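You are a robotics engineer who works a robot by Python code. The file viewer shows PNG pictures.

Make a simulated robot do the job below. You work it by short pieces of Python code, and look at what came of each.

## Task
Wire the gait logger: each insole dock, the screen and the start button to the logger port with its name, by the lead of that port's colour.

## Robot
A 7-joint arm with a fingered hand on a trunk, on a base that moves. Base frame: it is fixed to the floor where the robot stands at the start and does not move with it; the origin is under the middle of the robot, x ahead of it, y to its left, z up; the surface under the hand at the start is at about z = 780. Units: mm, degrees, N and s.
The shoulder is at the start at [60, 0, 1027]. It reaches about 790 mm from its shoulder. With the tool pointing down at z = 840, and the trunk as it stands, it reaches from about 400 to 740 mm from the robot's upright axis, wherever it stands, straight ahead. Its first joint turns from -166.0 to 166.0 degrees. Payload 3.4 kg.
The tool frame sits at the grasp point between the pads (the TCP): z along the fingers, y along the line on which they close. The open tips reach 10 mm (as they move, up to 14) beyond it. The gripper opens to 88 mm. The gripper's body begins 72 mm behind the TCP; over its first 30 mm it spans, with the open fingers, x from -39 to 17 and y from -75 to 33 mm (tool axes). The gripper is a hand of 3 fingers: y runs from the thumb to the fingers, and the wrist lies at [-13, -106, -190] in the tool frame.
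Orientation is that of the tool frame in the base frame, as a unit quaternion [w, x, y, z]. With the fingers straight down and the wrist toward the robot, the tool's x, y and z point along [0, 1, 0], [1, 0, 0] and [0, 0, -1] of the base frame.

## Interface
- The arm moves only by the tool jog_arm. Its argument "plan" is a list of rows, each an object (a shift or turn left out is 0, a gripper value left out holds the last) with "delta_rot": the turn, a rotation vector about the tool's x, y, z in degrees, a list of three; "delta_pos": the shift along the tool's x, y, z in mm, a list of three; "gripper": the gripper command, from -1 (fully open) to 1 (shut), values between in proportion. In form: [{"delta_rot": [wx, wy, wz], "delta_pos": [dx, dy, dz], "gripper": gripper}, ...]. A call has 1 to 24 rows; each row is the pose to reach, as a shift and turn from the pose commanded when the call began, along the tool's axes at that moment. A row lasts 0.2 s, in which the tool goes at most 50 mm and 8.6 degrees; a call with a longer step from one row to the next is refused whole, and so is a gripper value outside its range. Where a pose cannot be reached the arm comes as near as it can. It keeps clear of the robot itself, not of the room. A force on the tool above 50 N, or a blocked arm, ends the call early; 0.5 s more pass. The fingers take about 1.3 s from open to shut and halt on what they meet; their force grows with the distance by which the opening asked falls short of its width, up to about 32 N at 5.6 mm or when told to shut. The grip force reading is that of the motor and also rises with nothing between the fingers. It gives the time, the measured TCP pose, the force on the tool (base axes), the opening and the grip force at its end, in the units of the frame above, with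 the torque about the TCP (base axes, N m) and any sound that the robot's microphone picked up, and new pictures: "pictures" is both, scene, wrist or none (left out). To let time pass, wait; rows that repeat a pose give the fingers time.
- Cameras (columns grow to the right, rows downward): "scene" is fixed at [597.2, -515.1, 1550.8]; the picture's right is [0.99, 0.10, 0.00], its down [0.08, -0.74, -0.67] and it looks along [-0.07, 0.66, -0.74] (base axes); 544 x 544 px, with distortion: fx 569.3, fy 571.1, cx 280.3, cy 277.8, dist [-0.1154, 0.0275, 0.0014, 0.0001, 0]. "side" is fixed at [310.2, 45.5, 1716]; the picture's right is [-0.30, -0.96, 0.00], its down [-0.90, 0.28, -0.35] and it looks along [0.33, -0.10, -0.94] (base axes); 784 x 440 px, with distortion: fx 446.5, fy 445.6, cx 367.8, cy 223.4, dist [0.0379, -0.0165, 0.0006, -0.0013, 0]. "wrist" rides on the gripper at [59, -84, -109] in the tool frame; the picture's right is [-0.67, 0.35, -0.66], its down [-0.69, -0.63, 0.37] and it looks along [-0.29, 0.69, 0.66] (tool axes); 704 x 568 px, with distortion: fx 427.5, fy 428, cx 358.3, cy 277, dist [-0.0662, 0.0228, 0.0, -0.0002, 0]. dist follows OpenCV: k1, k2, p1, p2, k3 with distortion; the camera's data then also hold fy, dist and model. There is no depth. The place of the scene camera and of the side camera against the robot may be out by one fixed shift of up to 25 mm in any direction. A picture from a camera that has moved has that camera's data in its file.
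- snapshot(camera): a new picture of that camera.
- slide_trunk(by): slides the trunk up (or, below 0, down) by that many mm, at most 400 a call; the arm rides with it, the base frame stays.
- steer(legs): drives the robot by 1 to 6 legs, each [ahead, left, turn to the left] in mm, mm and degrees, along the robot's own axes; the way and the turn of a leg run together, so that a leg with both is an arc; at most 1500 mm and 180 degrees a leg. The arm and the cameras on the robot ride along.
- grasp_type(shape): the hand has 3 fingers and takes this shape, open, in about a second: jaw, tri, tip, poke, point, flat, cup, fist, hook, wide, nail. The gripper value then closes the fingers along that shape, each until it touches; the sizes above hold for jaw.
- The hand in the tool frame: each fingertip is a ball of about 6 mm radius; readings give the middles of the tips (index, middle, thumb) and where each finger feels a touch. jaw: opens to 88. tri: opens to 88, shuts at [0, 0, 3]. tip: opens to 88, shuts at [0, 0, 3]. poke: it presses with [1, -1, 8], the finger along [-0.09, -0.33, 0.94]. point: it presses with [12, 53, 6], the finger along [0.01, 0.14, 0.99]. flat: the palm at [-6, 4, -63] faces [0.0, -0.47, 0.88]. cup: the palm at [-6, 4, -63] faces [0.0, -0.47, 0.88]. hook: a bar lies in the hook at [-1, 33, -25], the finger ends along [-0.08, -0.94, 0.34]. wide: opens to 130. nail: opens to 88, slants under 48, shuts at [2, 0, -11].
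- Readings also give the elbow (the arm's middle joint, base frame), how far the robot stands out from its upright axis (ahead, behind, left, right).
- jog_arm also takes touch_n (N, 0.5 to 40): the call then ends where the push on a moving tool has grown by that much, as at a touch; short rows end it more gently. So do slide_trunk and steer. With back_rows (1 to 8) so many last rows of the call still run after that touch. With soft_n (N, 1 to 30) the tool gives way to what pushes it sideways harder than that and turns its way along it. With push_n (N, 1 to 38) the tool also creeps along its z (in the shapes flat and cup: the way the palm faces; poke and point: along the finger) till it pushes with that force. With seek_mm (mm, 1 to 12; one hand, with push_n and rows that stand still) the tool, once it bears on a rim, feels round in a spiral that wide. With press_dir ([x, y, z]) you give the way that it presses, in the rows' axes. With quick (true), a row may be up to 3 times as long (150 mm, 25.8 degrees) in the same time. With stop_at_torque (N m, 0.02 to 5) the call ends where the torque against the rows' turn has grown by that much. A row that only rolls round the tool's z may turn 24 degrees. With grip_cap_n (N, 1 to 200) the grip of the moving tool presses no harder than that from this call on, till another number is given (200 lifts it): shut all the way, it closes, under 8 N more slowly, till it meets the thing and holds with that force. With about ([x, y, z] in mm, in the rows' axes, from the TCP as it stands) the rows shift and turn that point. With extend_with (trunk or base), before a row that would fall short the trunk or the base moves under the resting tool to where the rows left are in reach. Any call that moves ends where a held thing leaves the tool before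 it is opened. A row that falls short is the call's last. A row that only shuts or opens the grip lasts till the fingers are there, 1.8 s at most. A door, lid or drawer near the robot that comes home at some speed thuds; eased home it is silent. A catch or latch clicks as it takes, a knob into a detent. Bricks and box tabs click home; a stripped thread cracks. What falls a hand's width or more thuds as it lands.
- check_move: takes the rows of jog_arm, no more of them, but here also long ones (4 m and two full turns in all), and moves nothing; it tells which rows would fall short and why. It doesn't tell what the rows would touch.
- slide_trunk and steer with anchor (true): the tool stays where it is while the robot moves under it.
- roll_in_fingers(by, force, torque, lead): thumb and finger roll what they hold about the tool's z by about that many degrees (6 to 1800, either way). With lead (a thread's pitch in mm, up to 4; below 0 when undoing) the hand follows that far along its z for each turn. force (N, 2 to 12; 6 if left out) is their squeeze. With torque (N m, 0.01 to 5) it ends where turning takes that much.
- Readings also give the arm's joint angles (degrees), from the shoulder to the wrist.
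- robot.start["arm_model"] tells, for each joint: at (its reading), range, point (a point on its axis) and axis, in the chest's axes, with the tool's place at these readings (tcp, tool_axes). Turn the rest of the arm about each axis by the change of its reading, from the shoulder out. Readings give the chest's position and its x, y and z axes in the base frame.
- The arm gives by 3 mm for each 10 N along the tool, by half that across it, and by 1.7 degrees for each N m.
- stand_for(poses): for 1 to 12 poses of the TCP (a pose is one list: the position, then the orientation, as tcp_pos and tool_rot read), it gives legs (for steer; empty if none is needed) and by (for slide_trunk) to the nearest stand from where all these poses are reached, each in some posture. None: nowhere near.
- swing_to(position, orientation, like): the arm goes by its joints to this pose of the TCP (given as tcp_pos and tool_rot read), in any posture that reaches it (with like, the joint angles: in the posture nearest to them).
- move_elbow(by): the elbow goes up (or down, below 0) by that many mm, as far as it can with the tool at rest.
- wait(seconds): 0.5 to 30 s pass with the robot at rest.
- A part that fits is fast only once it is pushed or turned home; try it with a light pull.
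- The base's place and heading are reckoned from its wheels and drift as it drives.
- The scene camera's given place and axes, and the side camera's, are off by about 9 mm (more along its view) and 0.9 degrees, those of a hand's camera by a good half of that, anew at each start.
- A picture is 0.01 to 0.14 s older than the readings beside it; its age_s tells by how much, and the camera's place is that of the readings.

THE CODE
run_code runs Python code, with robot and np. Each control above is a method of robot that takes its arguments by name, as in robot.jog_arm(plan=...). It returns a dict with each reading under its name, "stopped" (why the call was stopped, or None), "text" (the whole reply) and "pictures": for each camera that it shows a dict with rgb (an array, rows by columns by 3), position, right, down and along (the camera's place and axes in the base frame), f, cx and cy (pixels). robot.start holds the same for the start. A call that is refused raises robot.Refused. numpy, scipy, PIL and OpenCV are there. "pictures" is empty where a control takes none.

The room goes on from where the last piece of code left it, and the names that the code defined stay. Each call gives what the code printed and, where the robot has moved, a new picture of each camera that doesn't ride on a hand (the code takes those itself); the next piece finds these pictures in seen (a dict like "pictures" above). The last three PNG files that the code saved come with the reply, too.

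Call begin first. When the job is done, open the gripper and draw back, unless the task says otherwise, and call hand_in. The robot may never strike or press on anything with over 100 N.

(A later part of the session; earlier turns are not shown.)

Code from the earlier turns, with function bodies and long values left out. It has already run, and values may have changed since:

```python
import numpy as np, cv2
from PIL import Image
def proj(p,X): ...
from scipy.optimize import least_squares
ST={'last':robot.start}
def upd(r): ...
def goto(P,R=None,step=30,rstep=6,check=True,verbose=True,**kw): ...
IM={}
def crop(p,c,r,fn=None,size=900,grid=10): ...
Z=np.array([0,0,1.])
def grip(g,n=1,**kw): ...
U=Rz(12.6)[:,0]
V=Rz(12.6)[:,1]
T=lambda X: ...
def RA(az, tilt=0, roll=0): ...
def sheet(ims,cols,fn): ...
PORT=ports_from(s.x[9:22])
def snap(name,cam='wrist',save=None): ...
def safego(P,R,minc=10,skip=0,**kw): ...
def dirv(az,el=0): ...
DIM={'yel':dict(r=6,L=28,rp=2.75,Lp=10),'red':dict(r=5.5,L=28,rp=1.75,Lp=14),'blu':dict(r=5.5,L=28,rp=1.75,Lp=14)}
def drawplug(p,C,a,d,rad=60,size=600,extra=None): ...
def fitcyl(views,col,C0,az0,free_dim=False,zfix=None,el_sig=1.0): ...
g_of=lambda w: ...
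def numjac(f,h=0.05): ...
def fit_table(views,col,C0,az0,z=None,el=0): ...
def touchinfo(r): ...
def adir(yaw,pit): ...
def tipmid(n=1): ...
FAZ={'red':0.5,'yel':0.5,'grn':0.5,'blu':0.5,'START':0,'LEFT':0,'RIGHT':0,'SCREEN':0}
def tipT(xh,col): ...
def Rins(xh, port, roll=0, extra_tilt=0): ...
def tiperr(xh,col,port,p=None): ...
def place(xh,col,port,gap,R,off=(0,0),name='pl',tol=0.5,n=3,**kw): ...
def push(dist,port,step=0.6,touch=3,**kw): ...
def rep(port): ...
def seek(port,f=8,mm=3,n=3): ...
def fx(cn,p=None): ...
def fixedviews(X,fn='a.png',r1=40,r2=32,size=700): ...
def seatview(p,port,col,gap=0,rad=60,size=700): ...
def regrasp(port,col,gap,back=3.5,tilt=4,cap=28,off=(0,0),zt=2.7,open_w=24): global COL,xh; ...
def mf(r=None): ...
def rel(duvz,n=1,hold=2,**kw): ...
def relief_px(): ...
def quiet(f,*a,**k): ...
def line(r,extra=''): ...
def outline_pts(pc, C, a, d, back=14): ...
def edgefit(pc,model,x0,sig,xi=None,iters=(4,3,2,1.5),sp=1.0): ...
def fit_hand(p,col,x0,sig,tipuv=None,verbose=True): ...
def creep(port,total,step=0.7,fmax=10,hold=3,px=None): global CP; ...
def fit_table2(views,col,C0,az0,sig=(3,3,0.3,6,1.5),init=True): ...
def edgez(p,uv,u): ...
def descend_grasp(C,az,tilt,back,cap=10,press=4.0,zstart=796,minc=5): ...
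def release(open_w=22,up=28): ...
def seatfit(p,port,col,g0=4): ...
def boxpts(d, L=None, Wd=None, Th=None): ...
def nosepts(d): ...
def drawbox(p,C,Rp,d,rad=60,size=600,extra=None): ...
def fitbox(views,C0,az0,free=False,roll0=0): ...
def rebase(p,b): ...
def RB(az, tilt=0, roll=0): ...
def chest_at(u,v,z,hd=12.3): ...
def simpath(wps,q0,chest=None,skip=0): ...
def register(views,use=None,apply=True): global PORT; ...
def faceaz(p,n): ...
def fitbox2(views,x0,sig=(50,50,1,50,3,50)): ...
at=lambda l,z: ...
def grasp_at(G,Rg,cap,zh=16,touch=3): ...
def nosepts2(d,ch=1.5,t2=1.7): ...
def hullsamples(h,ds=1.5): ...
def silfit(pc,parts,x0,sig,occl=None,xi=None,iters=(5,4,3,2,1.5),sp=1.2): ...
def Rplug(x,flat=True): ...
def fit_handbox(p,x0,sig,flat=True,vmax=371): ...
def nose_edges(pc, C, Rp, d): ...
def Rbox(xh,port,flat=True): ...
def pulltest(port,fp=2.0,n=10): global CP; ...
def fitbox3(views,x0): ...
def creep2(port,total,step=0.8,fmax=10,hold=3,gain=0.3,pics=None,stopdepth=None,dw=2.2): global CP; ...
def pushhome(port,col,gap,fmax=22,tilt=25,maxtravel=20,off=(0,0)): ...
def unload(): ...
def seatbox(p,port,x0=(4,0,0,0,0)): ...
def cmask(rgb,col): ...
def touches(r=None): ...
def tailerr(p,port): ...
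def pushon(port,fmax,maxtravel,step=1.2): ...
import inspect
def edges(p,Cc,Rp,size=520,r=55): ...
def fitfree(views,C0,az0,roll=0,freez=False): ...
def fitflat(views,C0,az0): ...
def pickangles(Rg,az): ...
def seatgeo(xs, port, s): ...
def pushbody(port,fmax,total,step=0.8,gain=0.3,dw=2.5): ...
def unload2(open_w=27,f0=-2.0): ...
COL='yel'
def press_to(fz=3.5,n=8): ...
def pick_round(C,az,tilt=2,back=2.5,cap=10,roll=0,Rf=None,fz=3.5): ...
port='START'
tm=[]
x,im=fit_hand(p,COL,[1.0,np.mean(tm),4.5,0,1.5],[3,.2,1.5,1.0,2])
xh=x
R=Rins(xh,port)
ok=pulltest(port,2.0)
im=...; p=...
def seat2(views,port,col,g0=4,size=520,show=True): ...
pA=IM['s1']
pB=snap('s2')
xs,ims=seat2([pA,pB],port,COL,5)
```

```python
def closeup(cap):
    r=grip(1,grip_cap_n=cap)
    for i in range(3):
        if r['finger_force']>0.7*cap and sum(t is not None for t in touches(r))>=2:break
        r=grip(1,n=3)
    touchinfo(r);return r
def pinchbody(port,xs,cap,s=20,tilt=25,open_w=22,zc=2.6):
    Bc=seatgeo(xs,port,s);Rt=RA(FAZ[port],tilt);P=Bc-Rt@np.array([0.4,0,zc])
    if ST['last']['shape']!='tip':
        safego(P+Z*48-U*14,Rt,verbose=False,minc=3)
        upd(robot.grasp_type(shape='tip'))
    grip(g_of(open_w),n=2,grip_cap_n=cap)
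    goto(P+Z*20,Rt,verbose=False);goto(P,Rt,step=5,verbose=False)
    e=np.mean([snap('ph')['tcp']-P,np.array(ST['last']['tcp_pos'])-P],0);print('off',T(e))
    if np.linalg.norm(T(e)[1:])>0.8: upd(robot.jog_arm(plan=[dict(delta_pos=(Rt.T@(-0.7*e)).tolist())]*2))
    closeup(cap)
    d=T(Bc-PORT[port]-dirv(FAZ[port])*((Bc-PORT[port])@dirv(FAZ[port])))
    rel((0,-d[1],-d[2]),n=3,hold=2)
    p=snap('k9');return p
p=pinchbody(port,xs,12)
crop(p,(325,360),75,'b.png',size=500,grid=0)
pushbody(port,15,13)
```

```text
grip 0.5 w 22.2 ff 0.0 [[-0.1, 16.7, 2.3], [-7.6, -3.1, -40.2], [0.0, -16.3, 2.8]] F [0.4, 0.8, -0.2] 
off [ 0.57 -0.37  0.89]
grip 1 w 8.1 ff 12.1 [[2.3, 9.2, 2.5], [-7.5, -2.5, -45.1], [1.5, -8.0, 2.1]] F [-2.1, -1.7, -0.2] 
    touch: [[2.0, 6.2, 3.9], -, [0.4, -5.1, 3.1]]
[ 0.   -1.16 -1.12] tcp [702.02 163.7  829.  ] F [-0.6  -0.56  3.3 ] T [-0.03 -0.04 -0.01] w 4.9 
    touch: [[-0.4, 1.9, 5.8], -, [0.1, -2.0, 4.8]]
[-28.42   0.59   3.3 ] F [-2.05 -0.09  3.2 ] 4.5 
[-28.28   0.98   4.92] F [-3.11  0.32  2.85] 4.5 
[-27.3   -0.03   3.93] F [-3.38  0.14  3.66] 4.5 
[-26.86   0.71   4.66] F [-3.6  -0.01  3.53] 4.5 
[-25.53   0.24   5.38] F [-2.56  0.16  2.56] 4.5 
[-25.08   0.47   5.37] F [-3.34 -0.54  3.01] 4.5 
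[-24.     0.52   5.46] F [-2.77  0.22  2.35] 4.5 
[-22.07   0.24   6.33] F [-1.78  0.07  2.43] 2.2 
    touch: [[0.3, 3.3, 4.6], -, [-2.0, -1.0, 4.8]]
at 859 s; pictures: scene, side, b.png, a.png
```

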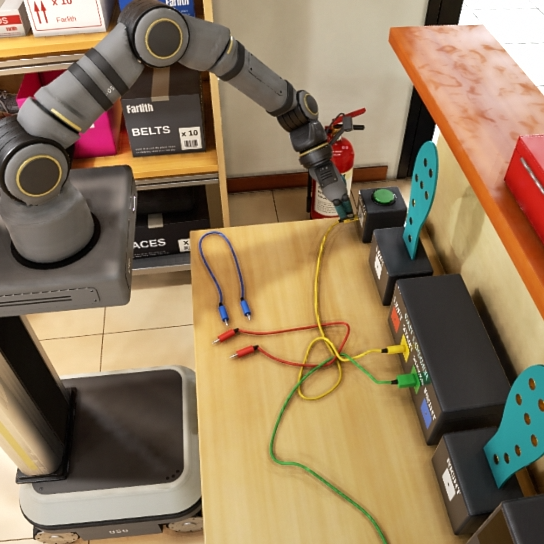

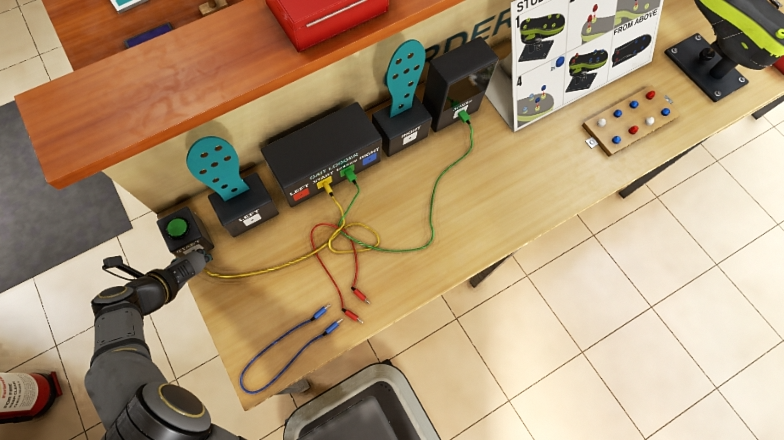

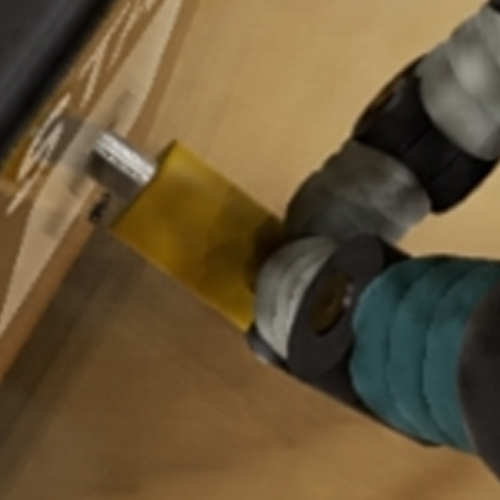

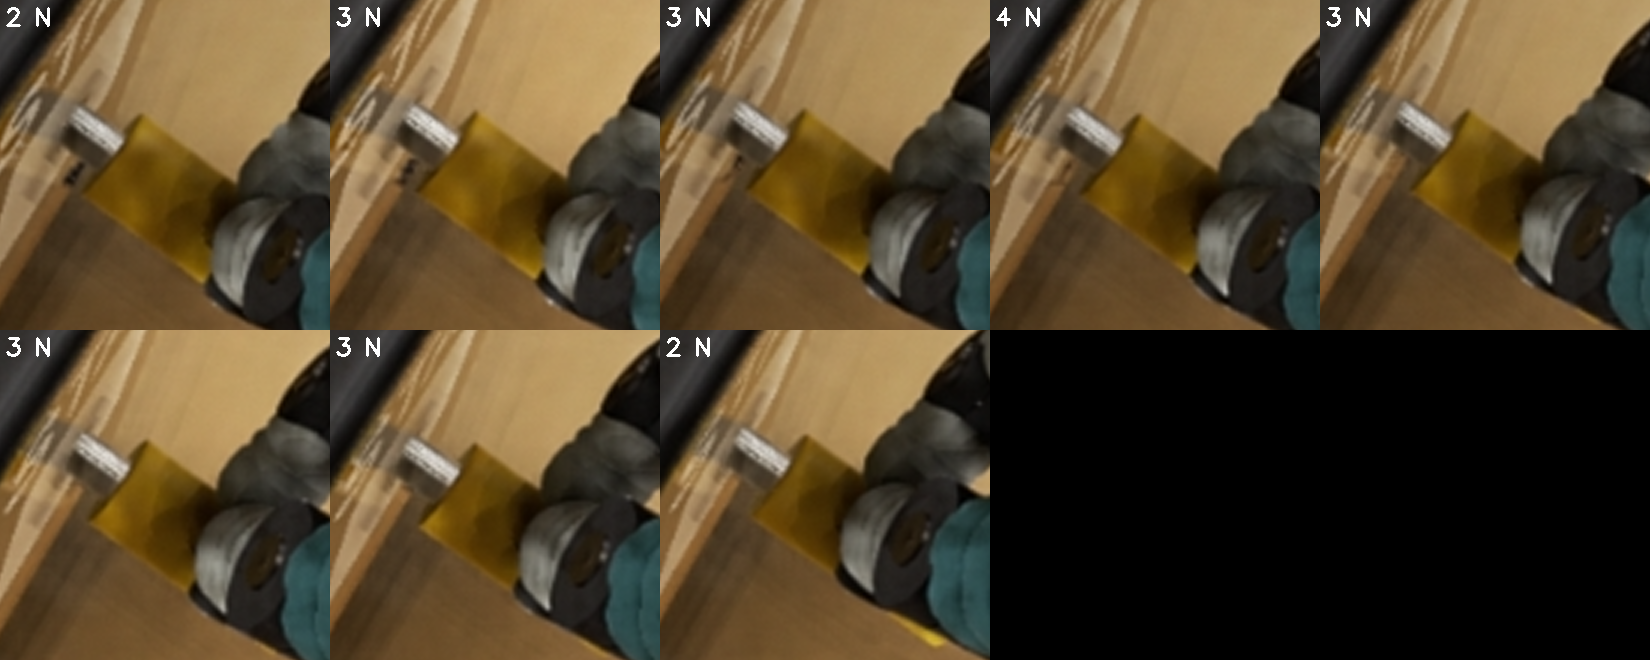

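```python
grip(g_of(22),n=2)
rel((-14,0,14),n=4,hold=1)
pA=snap('s1')
safego(PORT[port]-U*62+Z*25-V*5,RA(55,25),verbose=False,minc=3);pB=snap('s2')
xs,ims=seat2([pA,pB],port,COL,5);sheet(ims,2,'a.png')
```

```text
grip 0.5 w 25.8 ff 0.0 [[1.0, 17.5, 2.7], [-7.3, -2.1, -40.0], [-0.1, -17.5, 2.2]] F [-0.2, -0.1, 0.7] 
[-14   0  14] tcp [694.24 162.37 843.6 ] F [ 0.3  -0.48 -0.2 ] T [-0.02  0.02 -0.02] w 25.7 
START gap 6.1 mouth [ 0.02 -0.33] yaw -3.3 pitch 4.2 cost 2.3
at 864 s; pictures: scene, side, a.png
```

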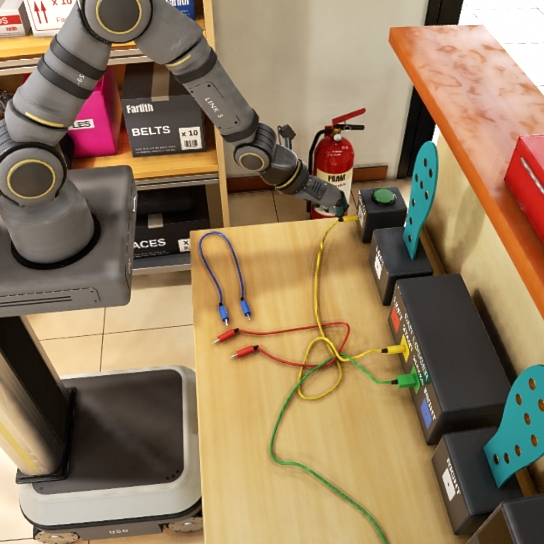

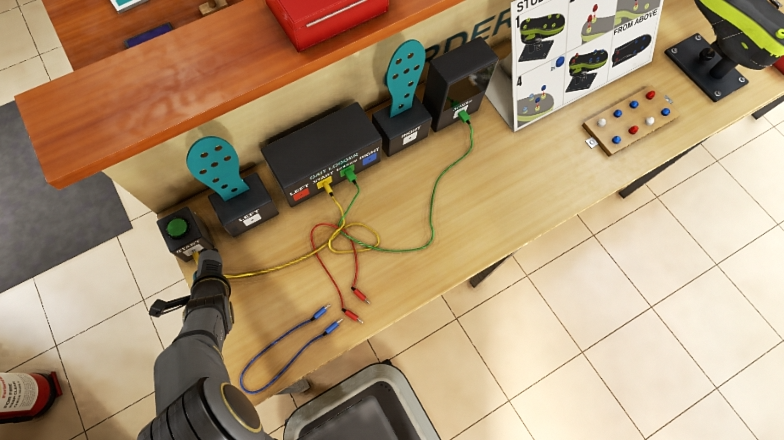

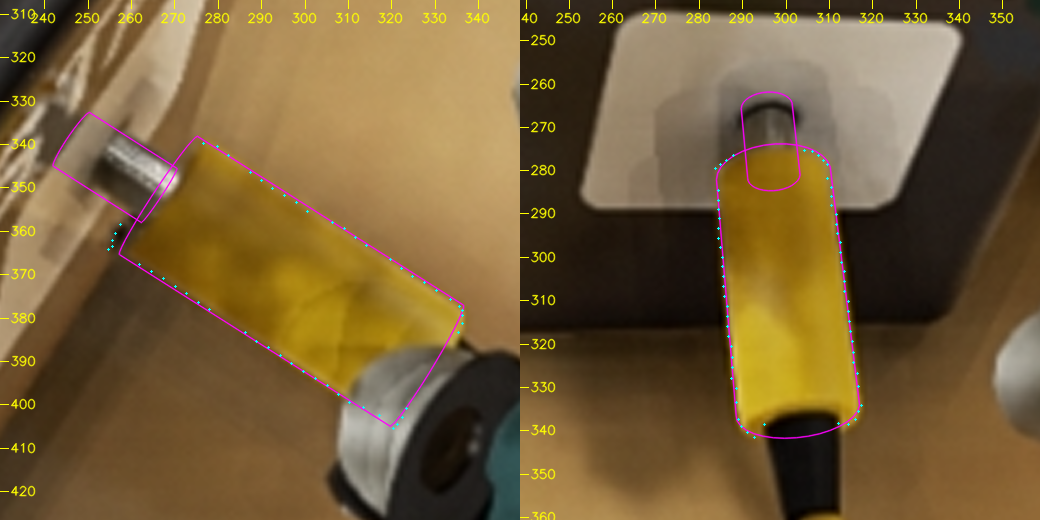

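```python
def w2t(xs,port,col,p):
    d=DIM[col];Cw=seatgeo(xs,port,d['L']/2);a=p['Rt'].T@dirv(FAZ[port]+xs[3],xs[4])
    s=least_squares(lambda y:adir(y[0],y[1])-a,[0,20]);return np.r_[p['Rt'].T@(Cw-p['tcp']),s.x]
def axis_at(x,px=0.4,pz=2.3):
    # offset of the plug's axis from the pinch point, in the tool frame
    a=adir(x[3],x[4]);q=np.array([px,0,pz]);d=x[:3]-q;return d-a*(d@a),-(d@a)
Bc=seatgeo(xs,port,19);Rt=RA(FAZ[port],25);P=Bc-Rt@np.array([0.4,0,2.0])
grip(g_of(22),n=2,grip_cap_n=6)
safego(P+Z*24-U*10,Rt,verbose=False,minc=2);goto(P,Rt,step=5,verbose=False)
p=snap('ph');x0=w2t(xs,port,COL,p);print('prior',x0)
x,im=fit_hand(p,COL,x0,[1.5,0.5,2,2,3]);print(axis_at(x),ST['last']['fingertips'])
Image.fromarray(im).save('a.png')
```

```text
grip 0.5 w 25.7 ff 0.1 [[1.0, 17.5, 2.7], [-7.3, -2.1, -40.0], [-0.1, -17.5, 2.2]] F [1.2, -0.4, 1.0] 
prior [ 5.88  0.92  4.39  3.41 20.48]
centre [5.43 1.3  6.76] yaw,pitch [ 4.63 20.86] tip [26.62  3.02 14.86] n 39 med 0.30
(array([-0.9 ,  0.82,  2.19]), np.float64(-6.376044959951783)) [[1.0, 17.5, 2.7], [-7.3, -2.1, -40.0], [-0.1, -17.5, 2.2]]
at 869 s; pictures: scene, side, a.png
```

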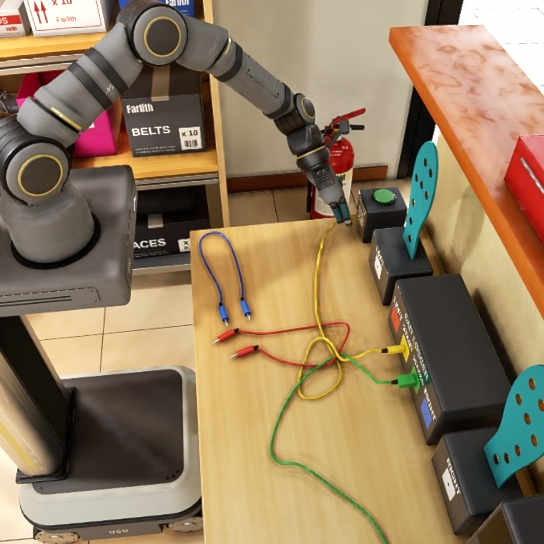

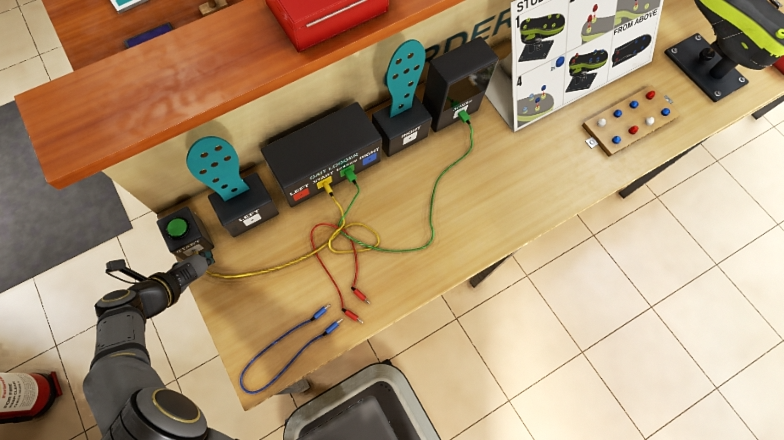

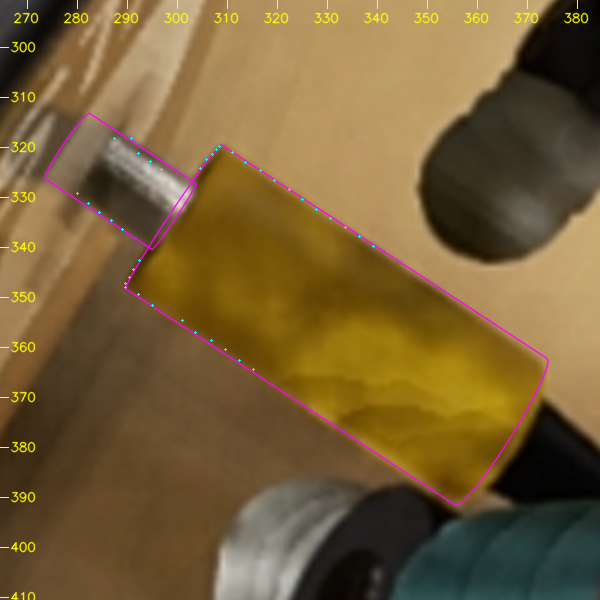

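```python
d,_=axis_at(x)
upd(robot.jog_arm(plan=[dict(delta_pos=(d*1.1).tolist())]*3))
p=snap('ph');x0=x.copy();x0[:3]-=d*1.1
x,im=fit_hand(p,COL,x0,[1.5,0.5,2,2,3]);print(axis_at(x))
r=closeup(6)
p=snap('ph2');x0=x.copy();x0[1]=tipmid2=(r['fingertips'][0][1]+r['fingertips'][2][1])/2+0.3
x2,im2=fit_hand(p,COL,x0,[1.5,0.4,2,2,3]);print(axis_at(x2),mf())
sheet([im,im2],2,'a.png')
```

```text
centre [5.56 0.6  4.81] yaw,pitch [ 5.06 21.58] tip [26.64  2.47 13.18] n 39 med 0.26
(array([-0.17,  0.13,  0.39]), np.float64(-5.754286586969197))
grip 1 w 8.4 ff 6.1 [[1.0, 9.4, 3.3], [-6.3, -2.7, -43.3], [0.1, -10.3, 1.8]] F [0.8, 0.3, 0.1] 
    touch: [[1.2, 6.2, 2.5], -, [-0.8, -5.6, 1.1]]
centre [5.65 0.84 4.09] yaw,pitch [ 4.68 23.98] tip [26.37  2.54 13.34] n 40 med 0.28
(array([ 0.18,  0.43, -0.47]), np.float64(-5.574706490680873)) [-0.1  -0.12  0.25]
at 871 s; pictures: scene, side, a.png
```

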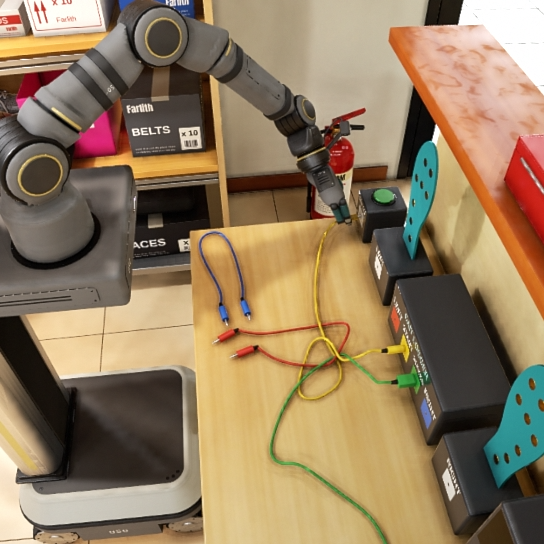

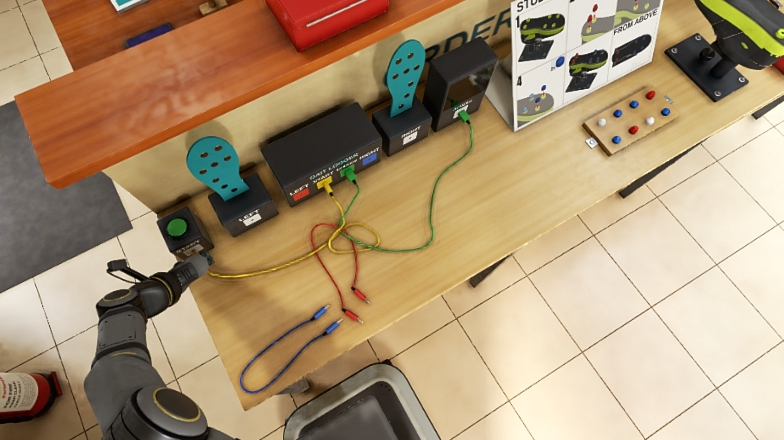

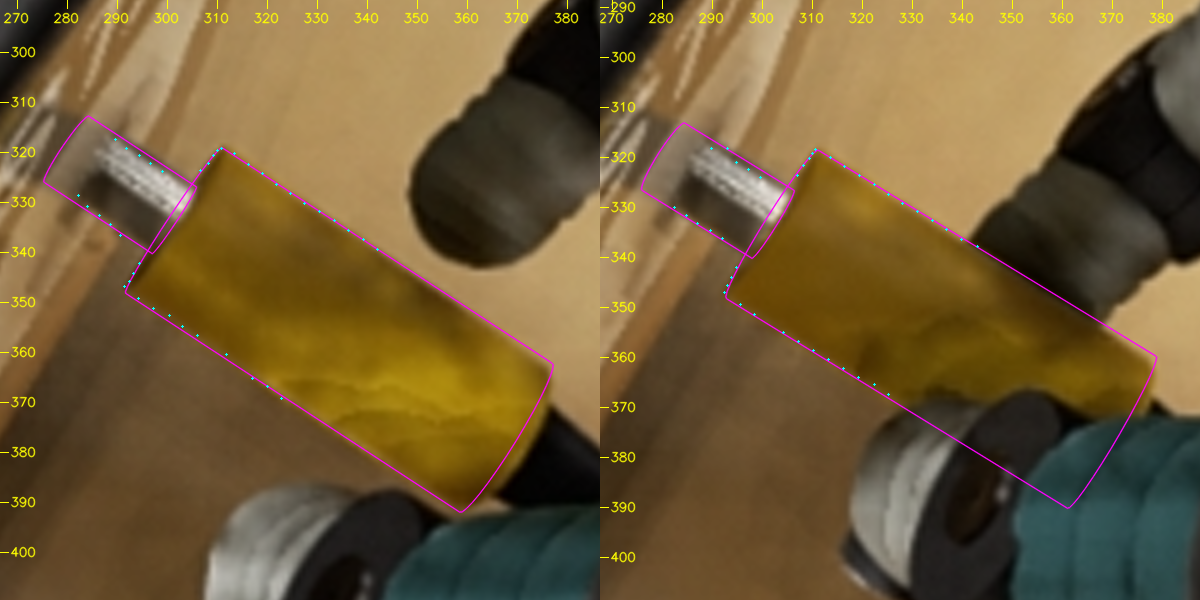

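```python
rel((0,-1.2,0.5),n=2,hold=2)
r=closeup(13);print(mf())
if r['gripper_width']>6: pushbody(port,15,14,dw=2.5)
```

```text
[ 0.  -1.2  0.5] tcp [702.78 162.51 822.6 ] F [-0.2   0.35 -0.27] T [ 0.04 -0.03 -0.01] w 8.4 
    touch: [[0.7, 6.2, 2.2], -, [0.1, -5.7, 2.1]]
grip 1 w 8.1 ff 13.7 [[2.3, 8.6, 3.0], [-7.3, -1.8, -48.9], [0.4, -8.9, 2.0]] F [-0.1, -0.7, -0.9] 
    touch: [[1.5, 6.1, 3.0], -, [0.5, -5.1, 2.4]]
[-0.2  -0.12  0.  ]
[-27.02  -0.56  -2.19] F [-0.8  -1.04  0.04] 8.1 
[-26.62  -0.95  -2.29] F [-2.22 -1.15  0.03] 7.6 
[-26.29  -0.84  -2.68] F [-4.81 -0.64 -0.1 ] 7.6 
[-26.37  -1.03  -2.13] F [-5.75 -1.16 -0.22] 7.6 
[-26.45  -1.51  -1.16] F [-6.87 -0.47  0.22] 7.6 
[-26.35  -1.19  -1.55] F [-7.94 -0.7   0.08] 7.6 
[-24.66  -1.08  -2.74] F [-9.08 -0.4   0.14] 7.6 
[-24.49  -1.36  -3.15] F [-10.37  -0.26  -0.03] 7.6 
[-25.05  -1.18  -2.17] F [-12.04  -0.06   0.31] 7.5 
[-24.19  -1.37  -2.9 ] F [-12.06  -0.62  -0.05] 7.5 
[-22.16  -0.75  -2.11] F [-12.28  -0.19   0.15] 7.5 
[-22.1   -0.76  -2.11] F [-12.49   0.04  -0.27] 7.5 
[-22.37  -1.76  -2.76] F [-12.82   0.46  -0.24] 7.5 
[-22.08  -1.78  -2.76] F [-12.45   0.41   0.23] 7.5 
[-19.45  -1.99  -3.02] F [-12.93   0.36  -0.27] 7.5 
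[-18.04  -1.39  -3.61] F [-8.44  0.55 -0.2 ] 7.1 
[-17.09  -1.88  -3.94] F [-9.63  0.28 -0.08] 7.1 
[-16.5   -0.7   -4.97] F [-9.82  0.31 -0.06] 7.1 
    touch: [[3.2, 5.6, 0.2], -, [3.4, -4.7, -1.6]]
at 889 s; pictures: scene, side, a.png
```

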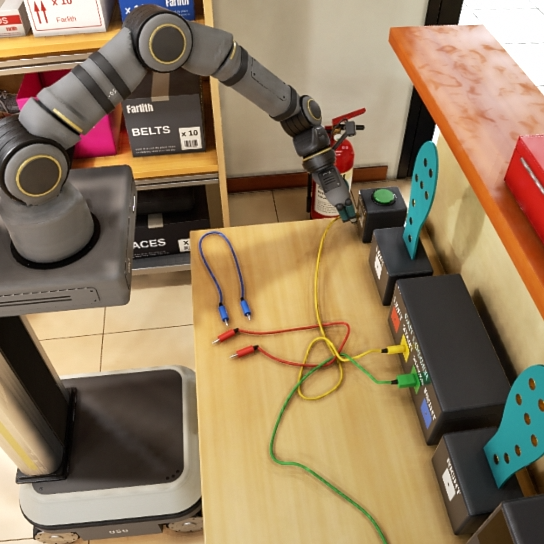

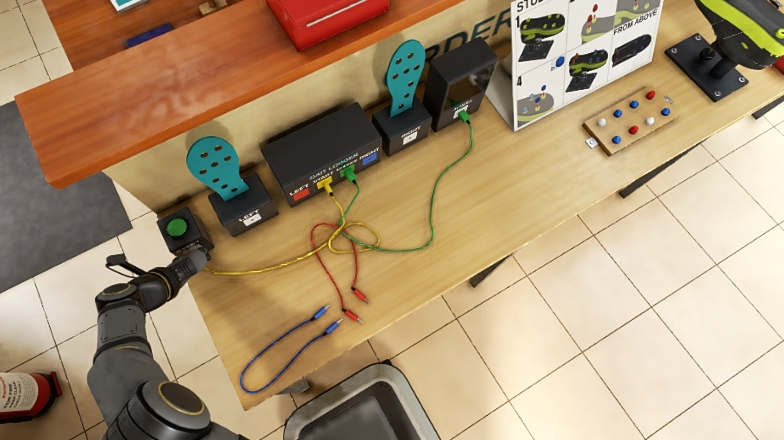

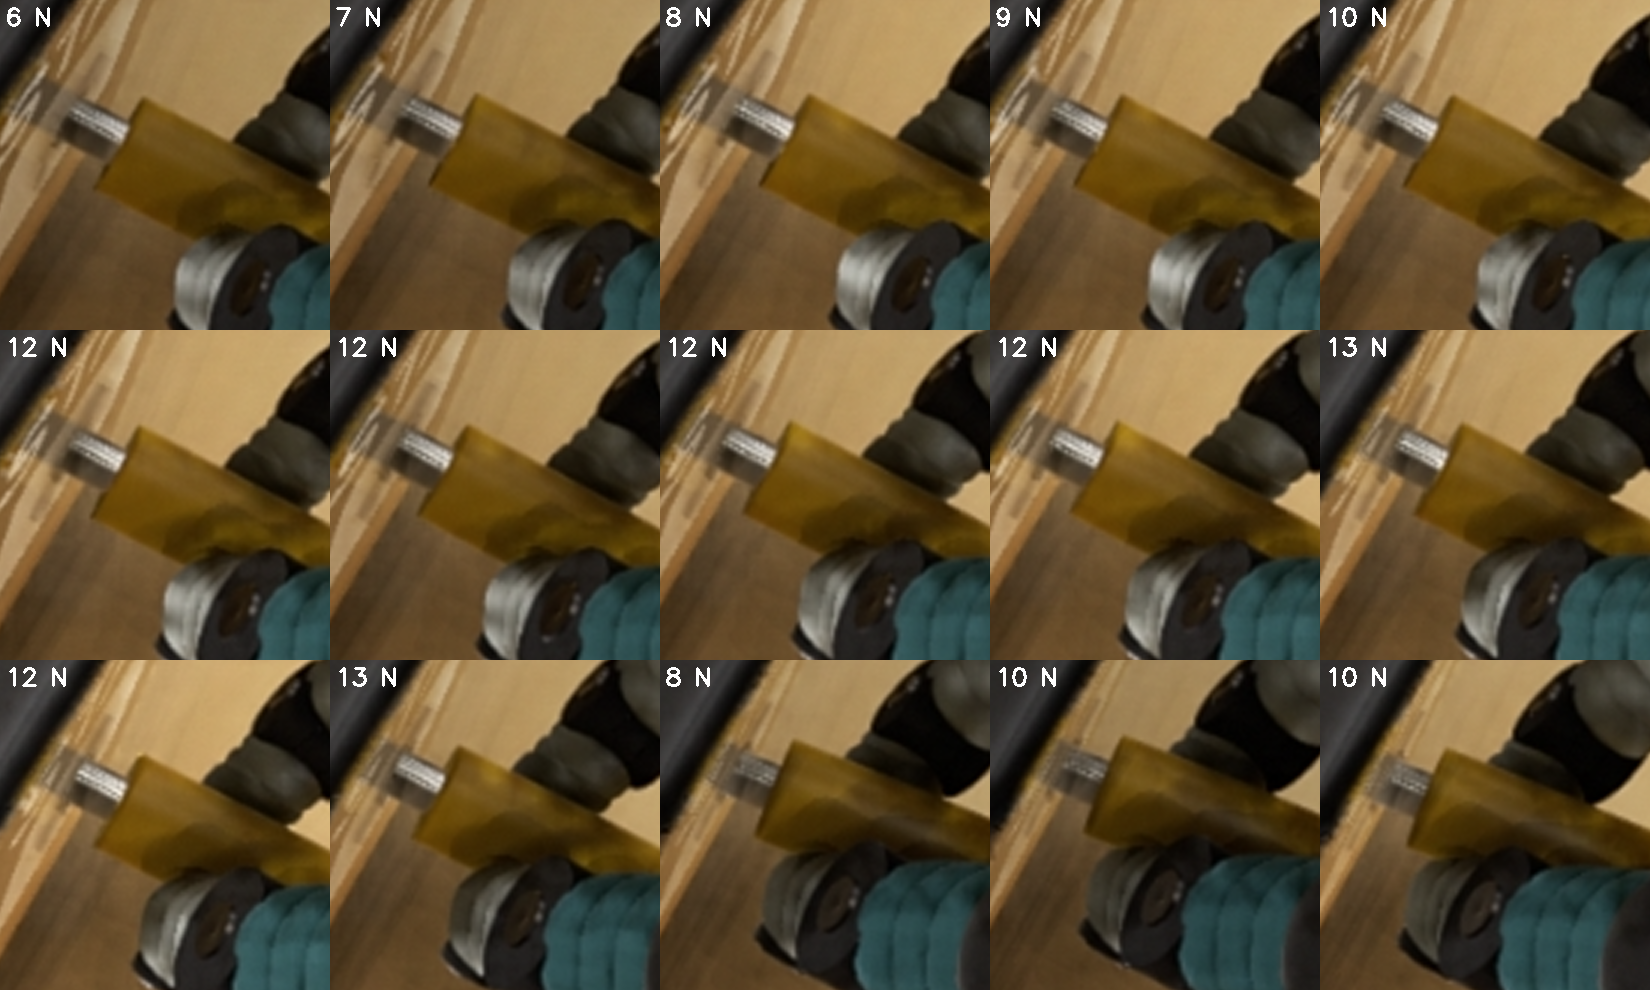

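```python
def unload3(open_w=22,f0=-2.0):
    for i in range(10):
        f=mf()[0]
        if f>f0:break
        quiet(rel,(max(-3,min(-0.7,(f-f0/2)*0.4)),0,0),n=2,hold=2)
    print('F',mf());grip(g_of(open_w),n=2)
def look2(port,col,g0,az2=55):
    safego(PORT[port]-U*47+Z*37,RA(FAZ[port],25),verbose=False,minc=1);pA=snap('s1')
    safego(PORT[port]-U*62+Z*28-V*5,RA(az2,25),verbose=False,minc=3);pB=snap('s2')
    xs,ims=seat2([pA,pB],port,col,g0);sheet(ims,2,'a.png');return xs
unload3();rel((-6,0,28),n=4,hold=0)
xs=look2(port,COL,5)
```

```text
F [-0.89  1.33 -0.09]
grip 0.5 w 21.9 ff 0.0 [[0.3, 16.7, 4.2], [-7.9, -3.5, -40.0], [1.0, -17.0, 2.1]] F [-0.1, 0.1, 0.3] 
[-6  0 28] tcp [705.61 160.54 851.7 ] F [-0.1   0.02 -0.2 ] T [ 0.   -0.03  0.05] w 22.0 
START gap 5.0 mouth [ 0.2  -0.01] yaw 0.7 pitch -7.4 cost 0.8
at 898 s; pictures: scene, side, a.png
```

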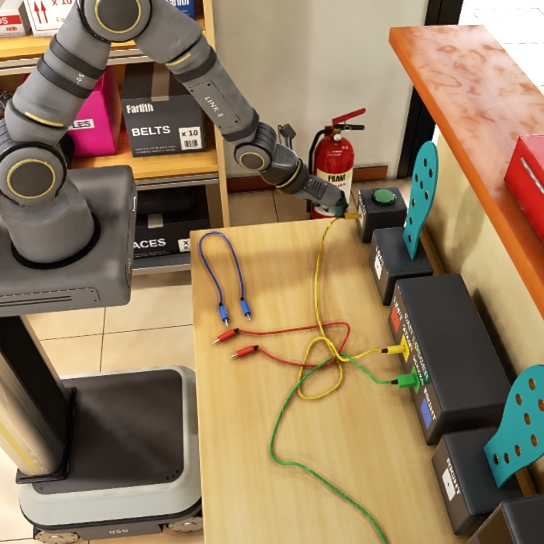

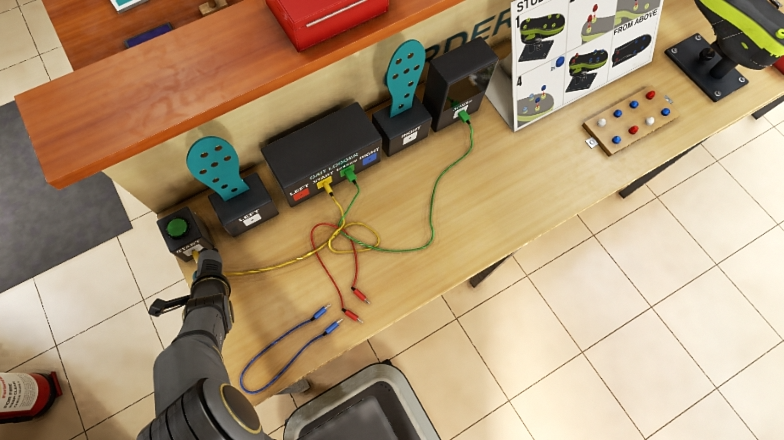

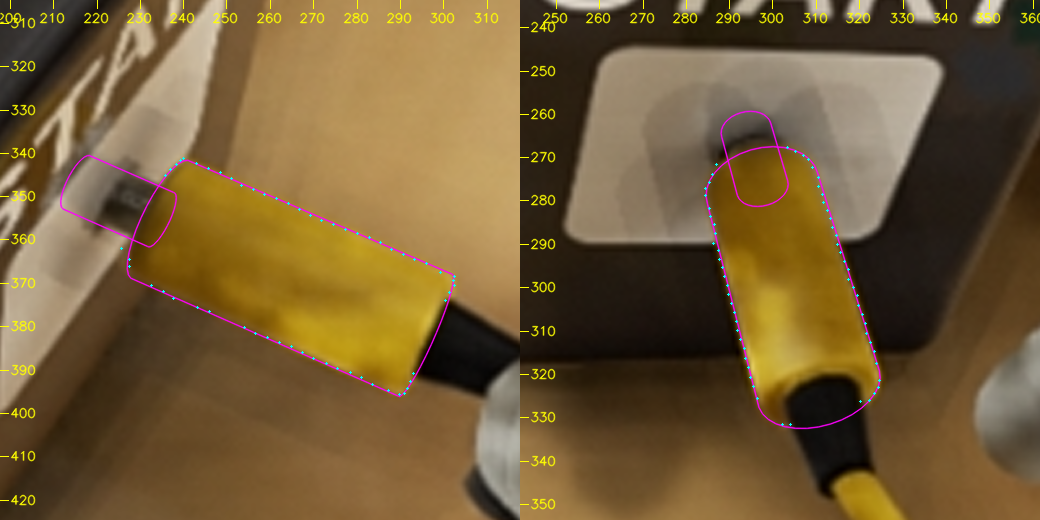

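```python
def avgpose(P,R,n=2):
    # mean position error over a few fresh readings
    es=[np.array(ST['last']['tcp_pos'])-P]
    for i in range(n):
        quiet(rel,(0.4*(-1)**i,0,0),n=1,hold=1);es.append(np.array(ST['last']['tcp_pos'])-P)
    return np.mean(es,0)
def pinchbody(port,xs,col,s=21,tilt=25,open_w=22,low=0.8):
    Bc=seatgeo(xs,port,s);Rt=RA(FAZ[port],tilt);P=Bc-Z*low-Rt@np.array([0.4,0,2.4])
    if ST['last']['shape']!='tip':
        safego(P+Z*48-U*14,Rt,verbose=False,minc=3)
        upd(robot.grasp_type(shape='tip'))
    grip(g_of(open_w),n=2,grip_cap_n=6)
    safego(P+Z*24-U*8,Rt,verbose=False,minc=1);goto(P,Rt,step=5,verbose=False)
    e=avgpose(P,Rt);print('off',T(e))
    if np.linalg.norm(T(e)[1:])>0.6: upd(robot.jog_arm(plan=[dict(delta_pos=(Rt.T@(-0.8*e)).tolist())]*3))
    r=closeup(6)
    n=dirv(FAZ[port]);d=T(Bc-PORT[port]-n*((Bc-PORT[port])@n))
    r=rel((0,-d[1],-d[2]),n=4,hold=2);print(r['fingertips'],T(np.array(r['tcp_pos'])-PORT[port]))
    p=snap('k9');im=seatfit(p,port,col,xs[0]);Image.fromarray(im).save('b.png');return r
r=pinchbody(port,xs,COL)
```

```text
grip 0.5 w 22.0 ff 0.1 [[0.3, 16.7, 4.2], [-7.4, -4.3, -39.9], [1.0, -17.0, 2.1]] F [0.0, 0.1, 0.8] 
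off [ 0.33 -0.46  0.87]
grip 1 w 6.1 ff 6.1 [[0.4, 9.0, 4.0], [-7.0, -3.1, -44.9], [0.2, -10.8, 3.0]] F [-0.2, -0.7, 0.1] 
    touch: [[1.1, 5.3, 4.1], -, [0.0, -7.3, 2.4]]
[ 0.    0.11 -3.35] tcp [701.39 162.72 825.8 ] F [-1.42 -0.36  0.73] T [-0.01 -0.02 -0.03] w 6.1 
    touch: [[0.3, 4.3, 3.8], -, [-0.2, -7.3, 1.9]]
[[0.4, 9.0, 4.0], [-7.2, -1.4, -49.1], [0.2, -10.8, 3.0]] [-28.13   0.17   0.62]
Traceback (most recent call last):
  File "code143", line 20, in <module>
    r=pinchbody(port,xs,COL)
  File "code143", line 19, in pinchbody
    p=snap('k9');im=seatfit(p,port,col,xs[0]);Image.fromarray(im).save('b.png');return r
  File "code18", line 38, in snap
    if cam=='wrist': IMraw[name]=p;p=fix(p)
                                     ~~~^^^
  File "code18", line 30, in fix
    pos,Rc=avgpose(p);q=mk(p,pos+Rc.T@CX[:3],Rot.from_rotvec(CX[3:6],degrees=True).as_matrix()@Rc)
           ~~~~~~~^^^
TypeError: avgpose() missing 1 required positional argument: 'R'
at 908 s; pictures: scene, side
```

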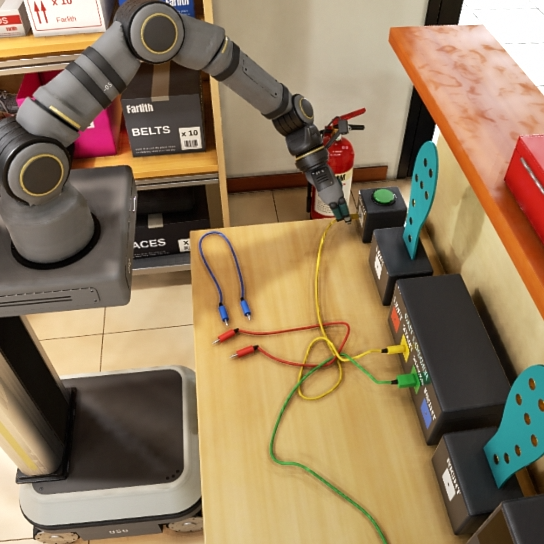

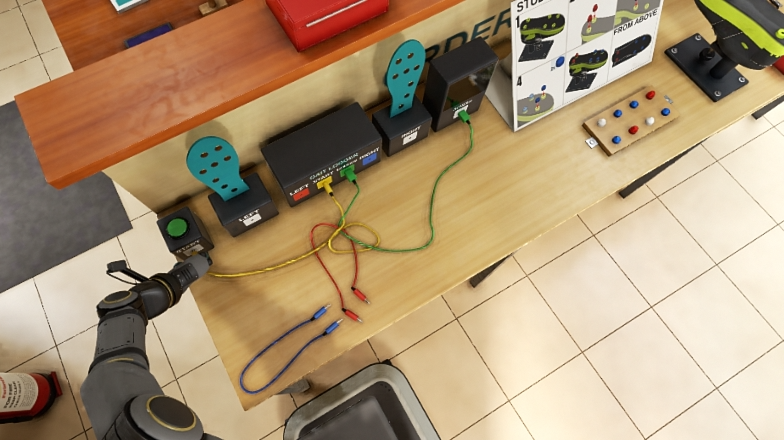

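```python
import linecache,ast as _ast
poserr=avgpose
found=[]
for i in range(1,143):
    src=''.join(linecache.getlines('code%d'%i))
    if 'def avgpose' in src:
        for nd in _ast.parse(src).body:
            if isinstance(nd,_ast.FunctionDef) and nd.name=='avgpose': found.append((i,_ast.get_source_segment(src,nd)))
print(found)
exec(found[-1][1],globals())
names=set()
for i in range(1,130):
    src=''.join(linecache.getlines('code%d'%i))
    try: names|={nd.name for nd in _ast.parse(src).body if isinstance(nd,_ast.FunctionDef)}
    except Exception: pass
print(sorted(names))
src=inspect.getsource(pinchbody).replace('avgpose(','poserr(');exec(src,globals())
p=snap('k9');im=seatfit(p,port,COL,5);Image.fromarray(im).save('a.png')
```

```text
[(18, "def avgpose(p):\n    Rc=Rot.from_matrix([Rof(p),camR@p['Rt'].T]).mean().as_matrix()\n    pos=(np.array(p['position'])+p['tcp']+p['Rt']@camT)/2\n    return pos,Rc")]
['Kof', 'R2q', 'RA', 'RB', 'Rbox', 'Rins', 'Rof', 'Rplug', 'Rx', 'Ry', 'Rz', 'adir', 'avgpose', 'basis', 'boxpts', 'brief', 'chest_at', 'clear', 'cmask', 'contour', 'corr', 'creep', 'creep2', 'crop', 'descend_grasp', 'dirv', 'drawbox', 'drawplug', 'edgefit', 'edges', 'edgez', 'faceaz', 'findport', 'fit_hand', 'fit_handbox', 'fit_table', 'fit_table2', 'fitbox', 'fitbox2', 'fitbox3', 'fitcyl', 'fitflat', 'fitfree', 'fix', 'fixedviews', 'fk', 'fx', 'goto', 'grasp_at', 'grip', 'hull', 'hullsamples', 'ik', 'line', 'look', 'mf', 'mk', 'nose_edges', 'nosepts', 'nosepts2', 'numjac', 'on_tool_plane', 'onz', 'outline_pts', 'pathinfo', 'pickangles', 'place', 'platemask', 'ports_from', 'pose', 'proj', 'pulltest', 'push', 'pushbody', 'pushhome', 'pushon', 'q2R', 'quiet', 'ray', 'rebase', 'rect', 'register', 'regrasp', 'rel', 'release', 'relief_px', 'rep', 'res', 'res2', 'ring',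 'rows_to', 'safego', 'sdist', 'seatbox', 'seatfit', 'seatgeo', 'seatview', 'seek', 'sheet', 'silfit', 'simpath', 'snap', 'tailerr', 'tipT', 'tiperr', 'tipmid', 'toolcam', 'touches', 'touchinfo', 'tri', 'tt', 'unload', 'unload2', 'upd']
START gap 4.5 [ 0.21 -0.77  7.95 14.4 ] med 0.31
at 908 s; pictures: a.png
```

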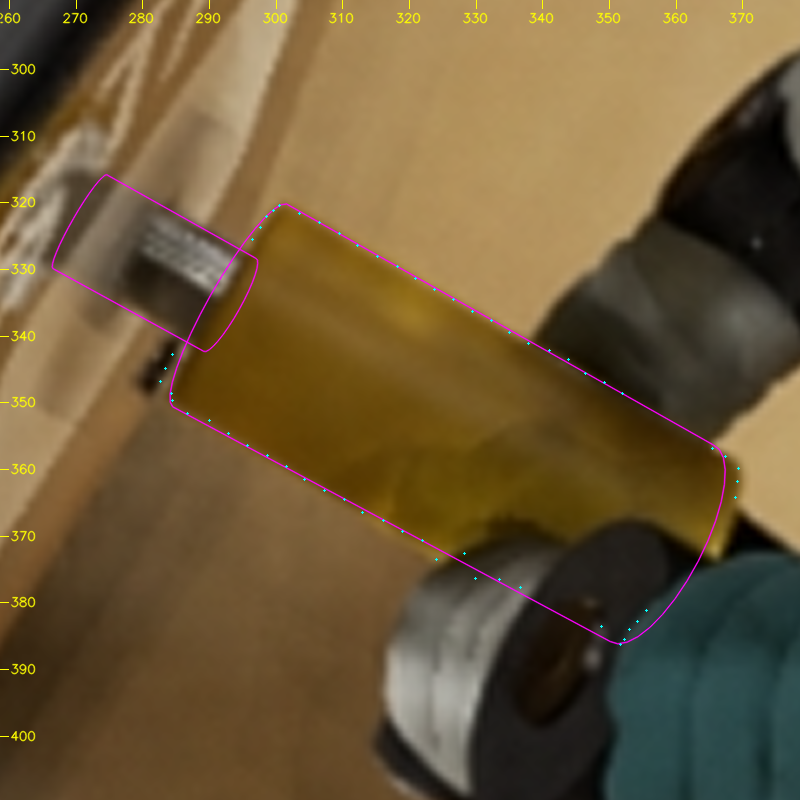

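```python
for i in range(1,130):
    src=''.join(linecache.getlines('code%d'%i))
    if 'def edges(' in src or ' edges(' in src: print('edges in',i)
def heldfit(port,col,g0,s=21,size=520):
    p=snap('k9');d=DIM[col];ft=np.array(ST['last']['fingertips']);t=touches()
    y=(ft[0,1]+ft[2,1])/2+0.35
    X=p['tcp']+p['Rt']@np.array([0.4,y,2.5])-PORT[port];n=dirv(FAZ[port]);dist=-(X@n);vv=T(X+n*dist)[1]
    def geo(x):
        a=dirv(FAZ[port]+x[3],x[4]);return PORT[port]+V*x[1]+Z*x[2]-a*(x[0]+d['L']/2),a
    def model(x):
        C,a=geo(x);d2=dict(d);d2['Lp']=3;return outline_pts(p,C,a,d2,back=13)
    x,pts,e=edgefit(p,model,[g0,0,0,-np.degrees(vv/dist),0],[3,0.6,0.6,0.5,5],iters=(5,4,3,2))
    tail=T(seatgeo(x,port,dist-x[0])-PORT[port]+n*dist)[1:]
    print('held: gap %.1f'%x[0],'mouth',x[1:3],'yaw %.1f pitch %.1f'%(x[3],x[4]),'pinch v %.1f'%vv,'tail',tail,'med %.2f'%np.median(np.abs(e)))
    C,a=geo(x);return x,dist,drawplug(p,C,a,d,extra=pts,size=size)
x,dist,im=heldfit(port,COL,5)
r=rel((0,dist*np.radians(x[3])*0.8,dist*np.radians(x[4])*0.8),n=2,hold=2)
r=closeup(18)
x,dist,im2=heldfit(port,COL,5);sheet([im,im2],2,'b.png')
```

```text
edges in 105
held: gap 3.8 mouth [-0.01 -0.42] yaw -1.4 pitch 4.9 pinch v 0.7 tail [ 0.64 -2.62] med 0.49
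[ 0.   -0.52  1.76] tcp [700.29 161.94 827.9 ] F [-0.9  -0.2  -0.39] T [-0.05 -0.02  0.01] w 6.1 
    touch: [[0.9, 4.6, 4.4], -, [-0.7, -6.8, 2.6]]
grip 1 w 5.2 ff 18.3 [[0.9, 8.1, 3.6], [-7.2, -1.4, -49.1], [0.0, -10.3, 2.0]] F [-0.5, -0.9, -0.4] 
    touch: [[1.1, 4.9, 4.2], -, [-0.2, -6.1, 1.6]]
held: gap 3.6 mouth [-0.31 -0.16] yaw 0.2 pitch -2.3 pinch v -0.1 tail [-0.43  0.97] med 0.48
at 910 s; pictures: scene, side, b.png
```

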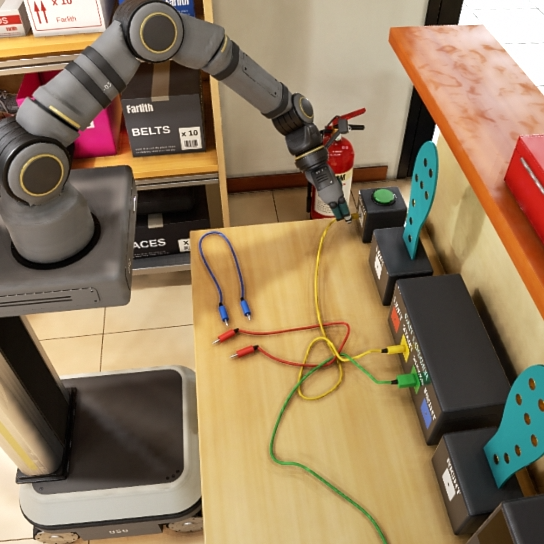

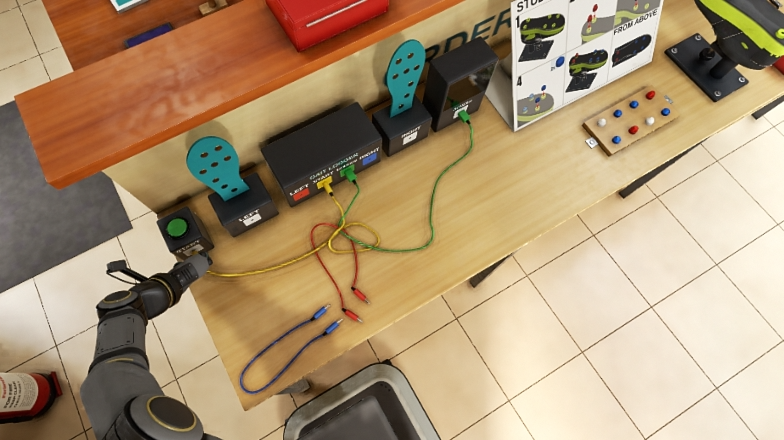

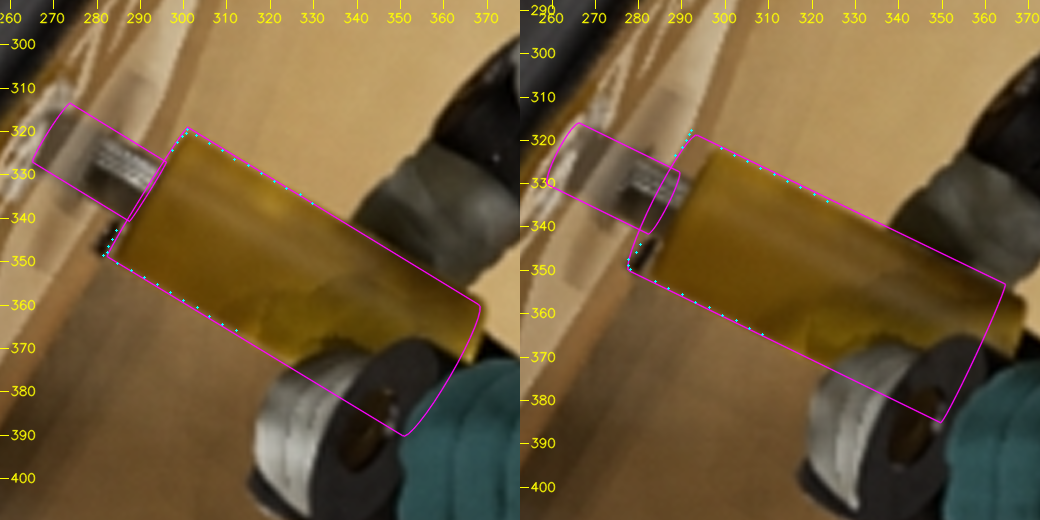

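```python
quiet(rel,(0,0,-0.4),n=1,hold=1)
pushbody(port,17,15,step=1.0,dw=2.5)
```

```text
[-28.77  -1.19   1.98] F [-2.03 -1.04  0.41] 3.5 
[-28.53  -1.23   1.6 ] F [-4.19 -0.56 -0.08] 3.7 
[-28.57  -1.21   1.6 ] F [-4.59 -0.72  0.34] 3.7 
[-26.39  -1.27   2.83] F [-7.16 -0.82 -0.11] 3.8 
[-26.34  -1.35   2.74] F [-8.02 -0.95  0.34] 3.5 
[-26.58  -1.7    2.54] F [-9.84 -0.6   0.12] 3.5 
[-25.34  -1.89   2.67] F [-11.71  -0.29   0.29] 3.5 
[-22.58  -1.27   3.52] F [-9.46 -0.22 -0.46] 3.5 
[-21.62  -1.83   1.7 ] F [-9.09 -0.26  0.1 ] 3.5 
[-21.14  -1.55   1.7 ] F [-10.44   0.03  -0.07] 3.5 
[-22.12  -0.75   2.79] F [-12.93  -0.11   0.03] 3.5 
[-22.03  -0.85   2.77] F [-13.69   0.76  -0.15] 3.5 
[-21.48  -0.21   2.48] F [-15.4   -0.18   0.05] 3.5 
[-20.25  -0.53   2.02] F [-17.53  -0.11   0.32] 3.1 
    touch: [[1.4, 6.4, 3.8], -, [0.2, -5.6, 2.1]]
at 923 s; pictures: scene, side, a.png
```

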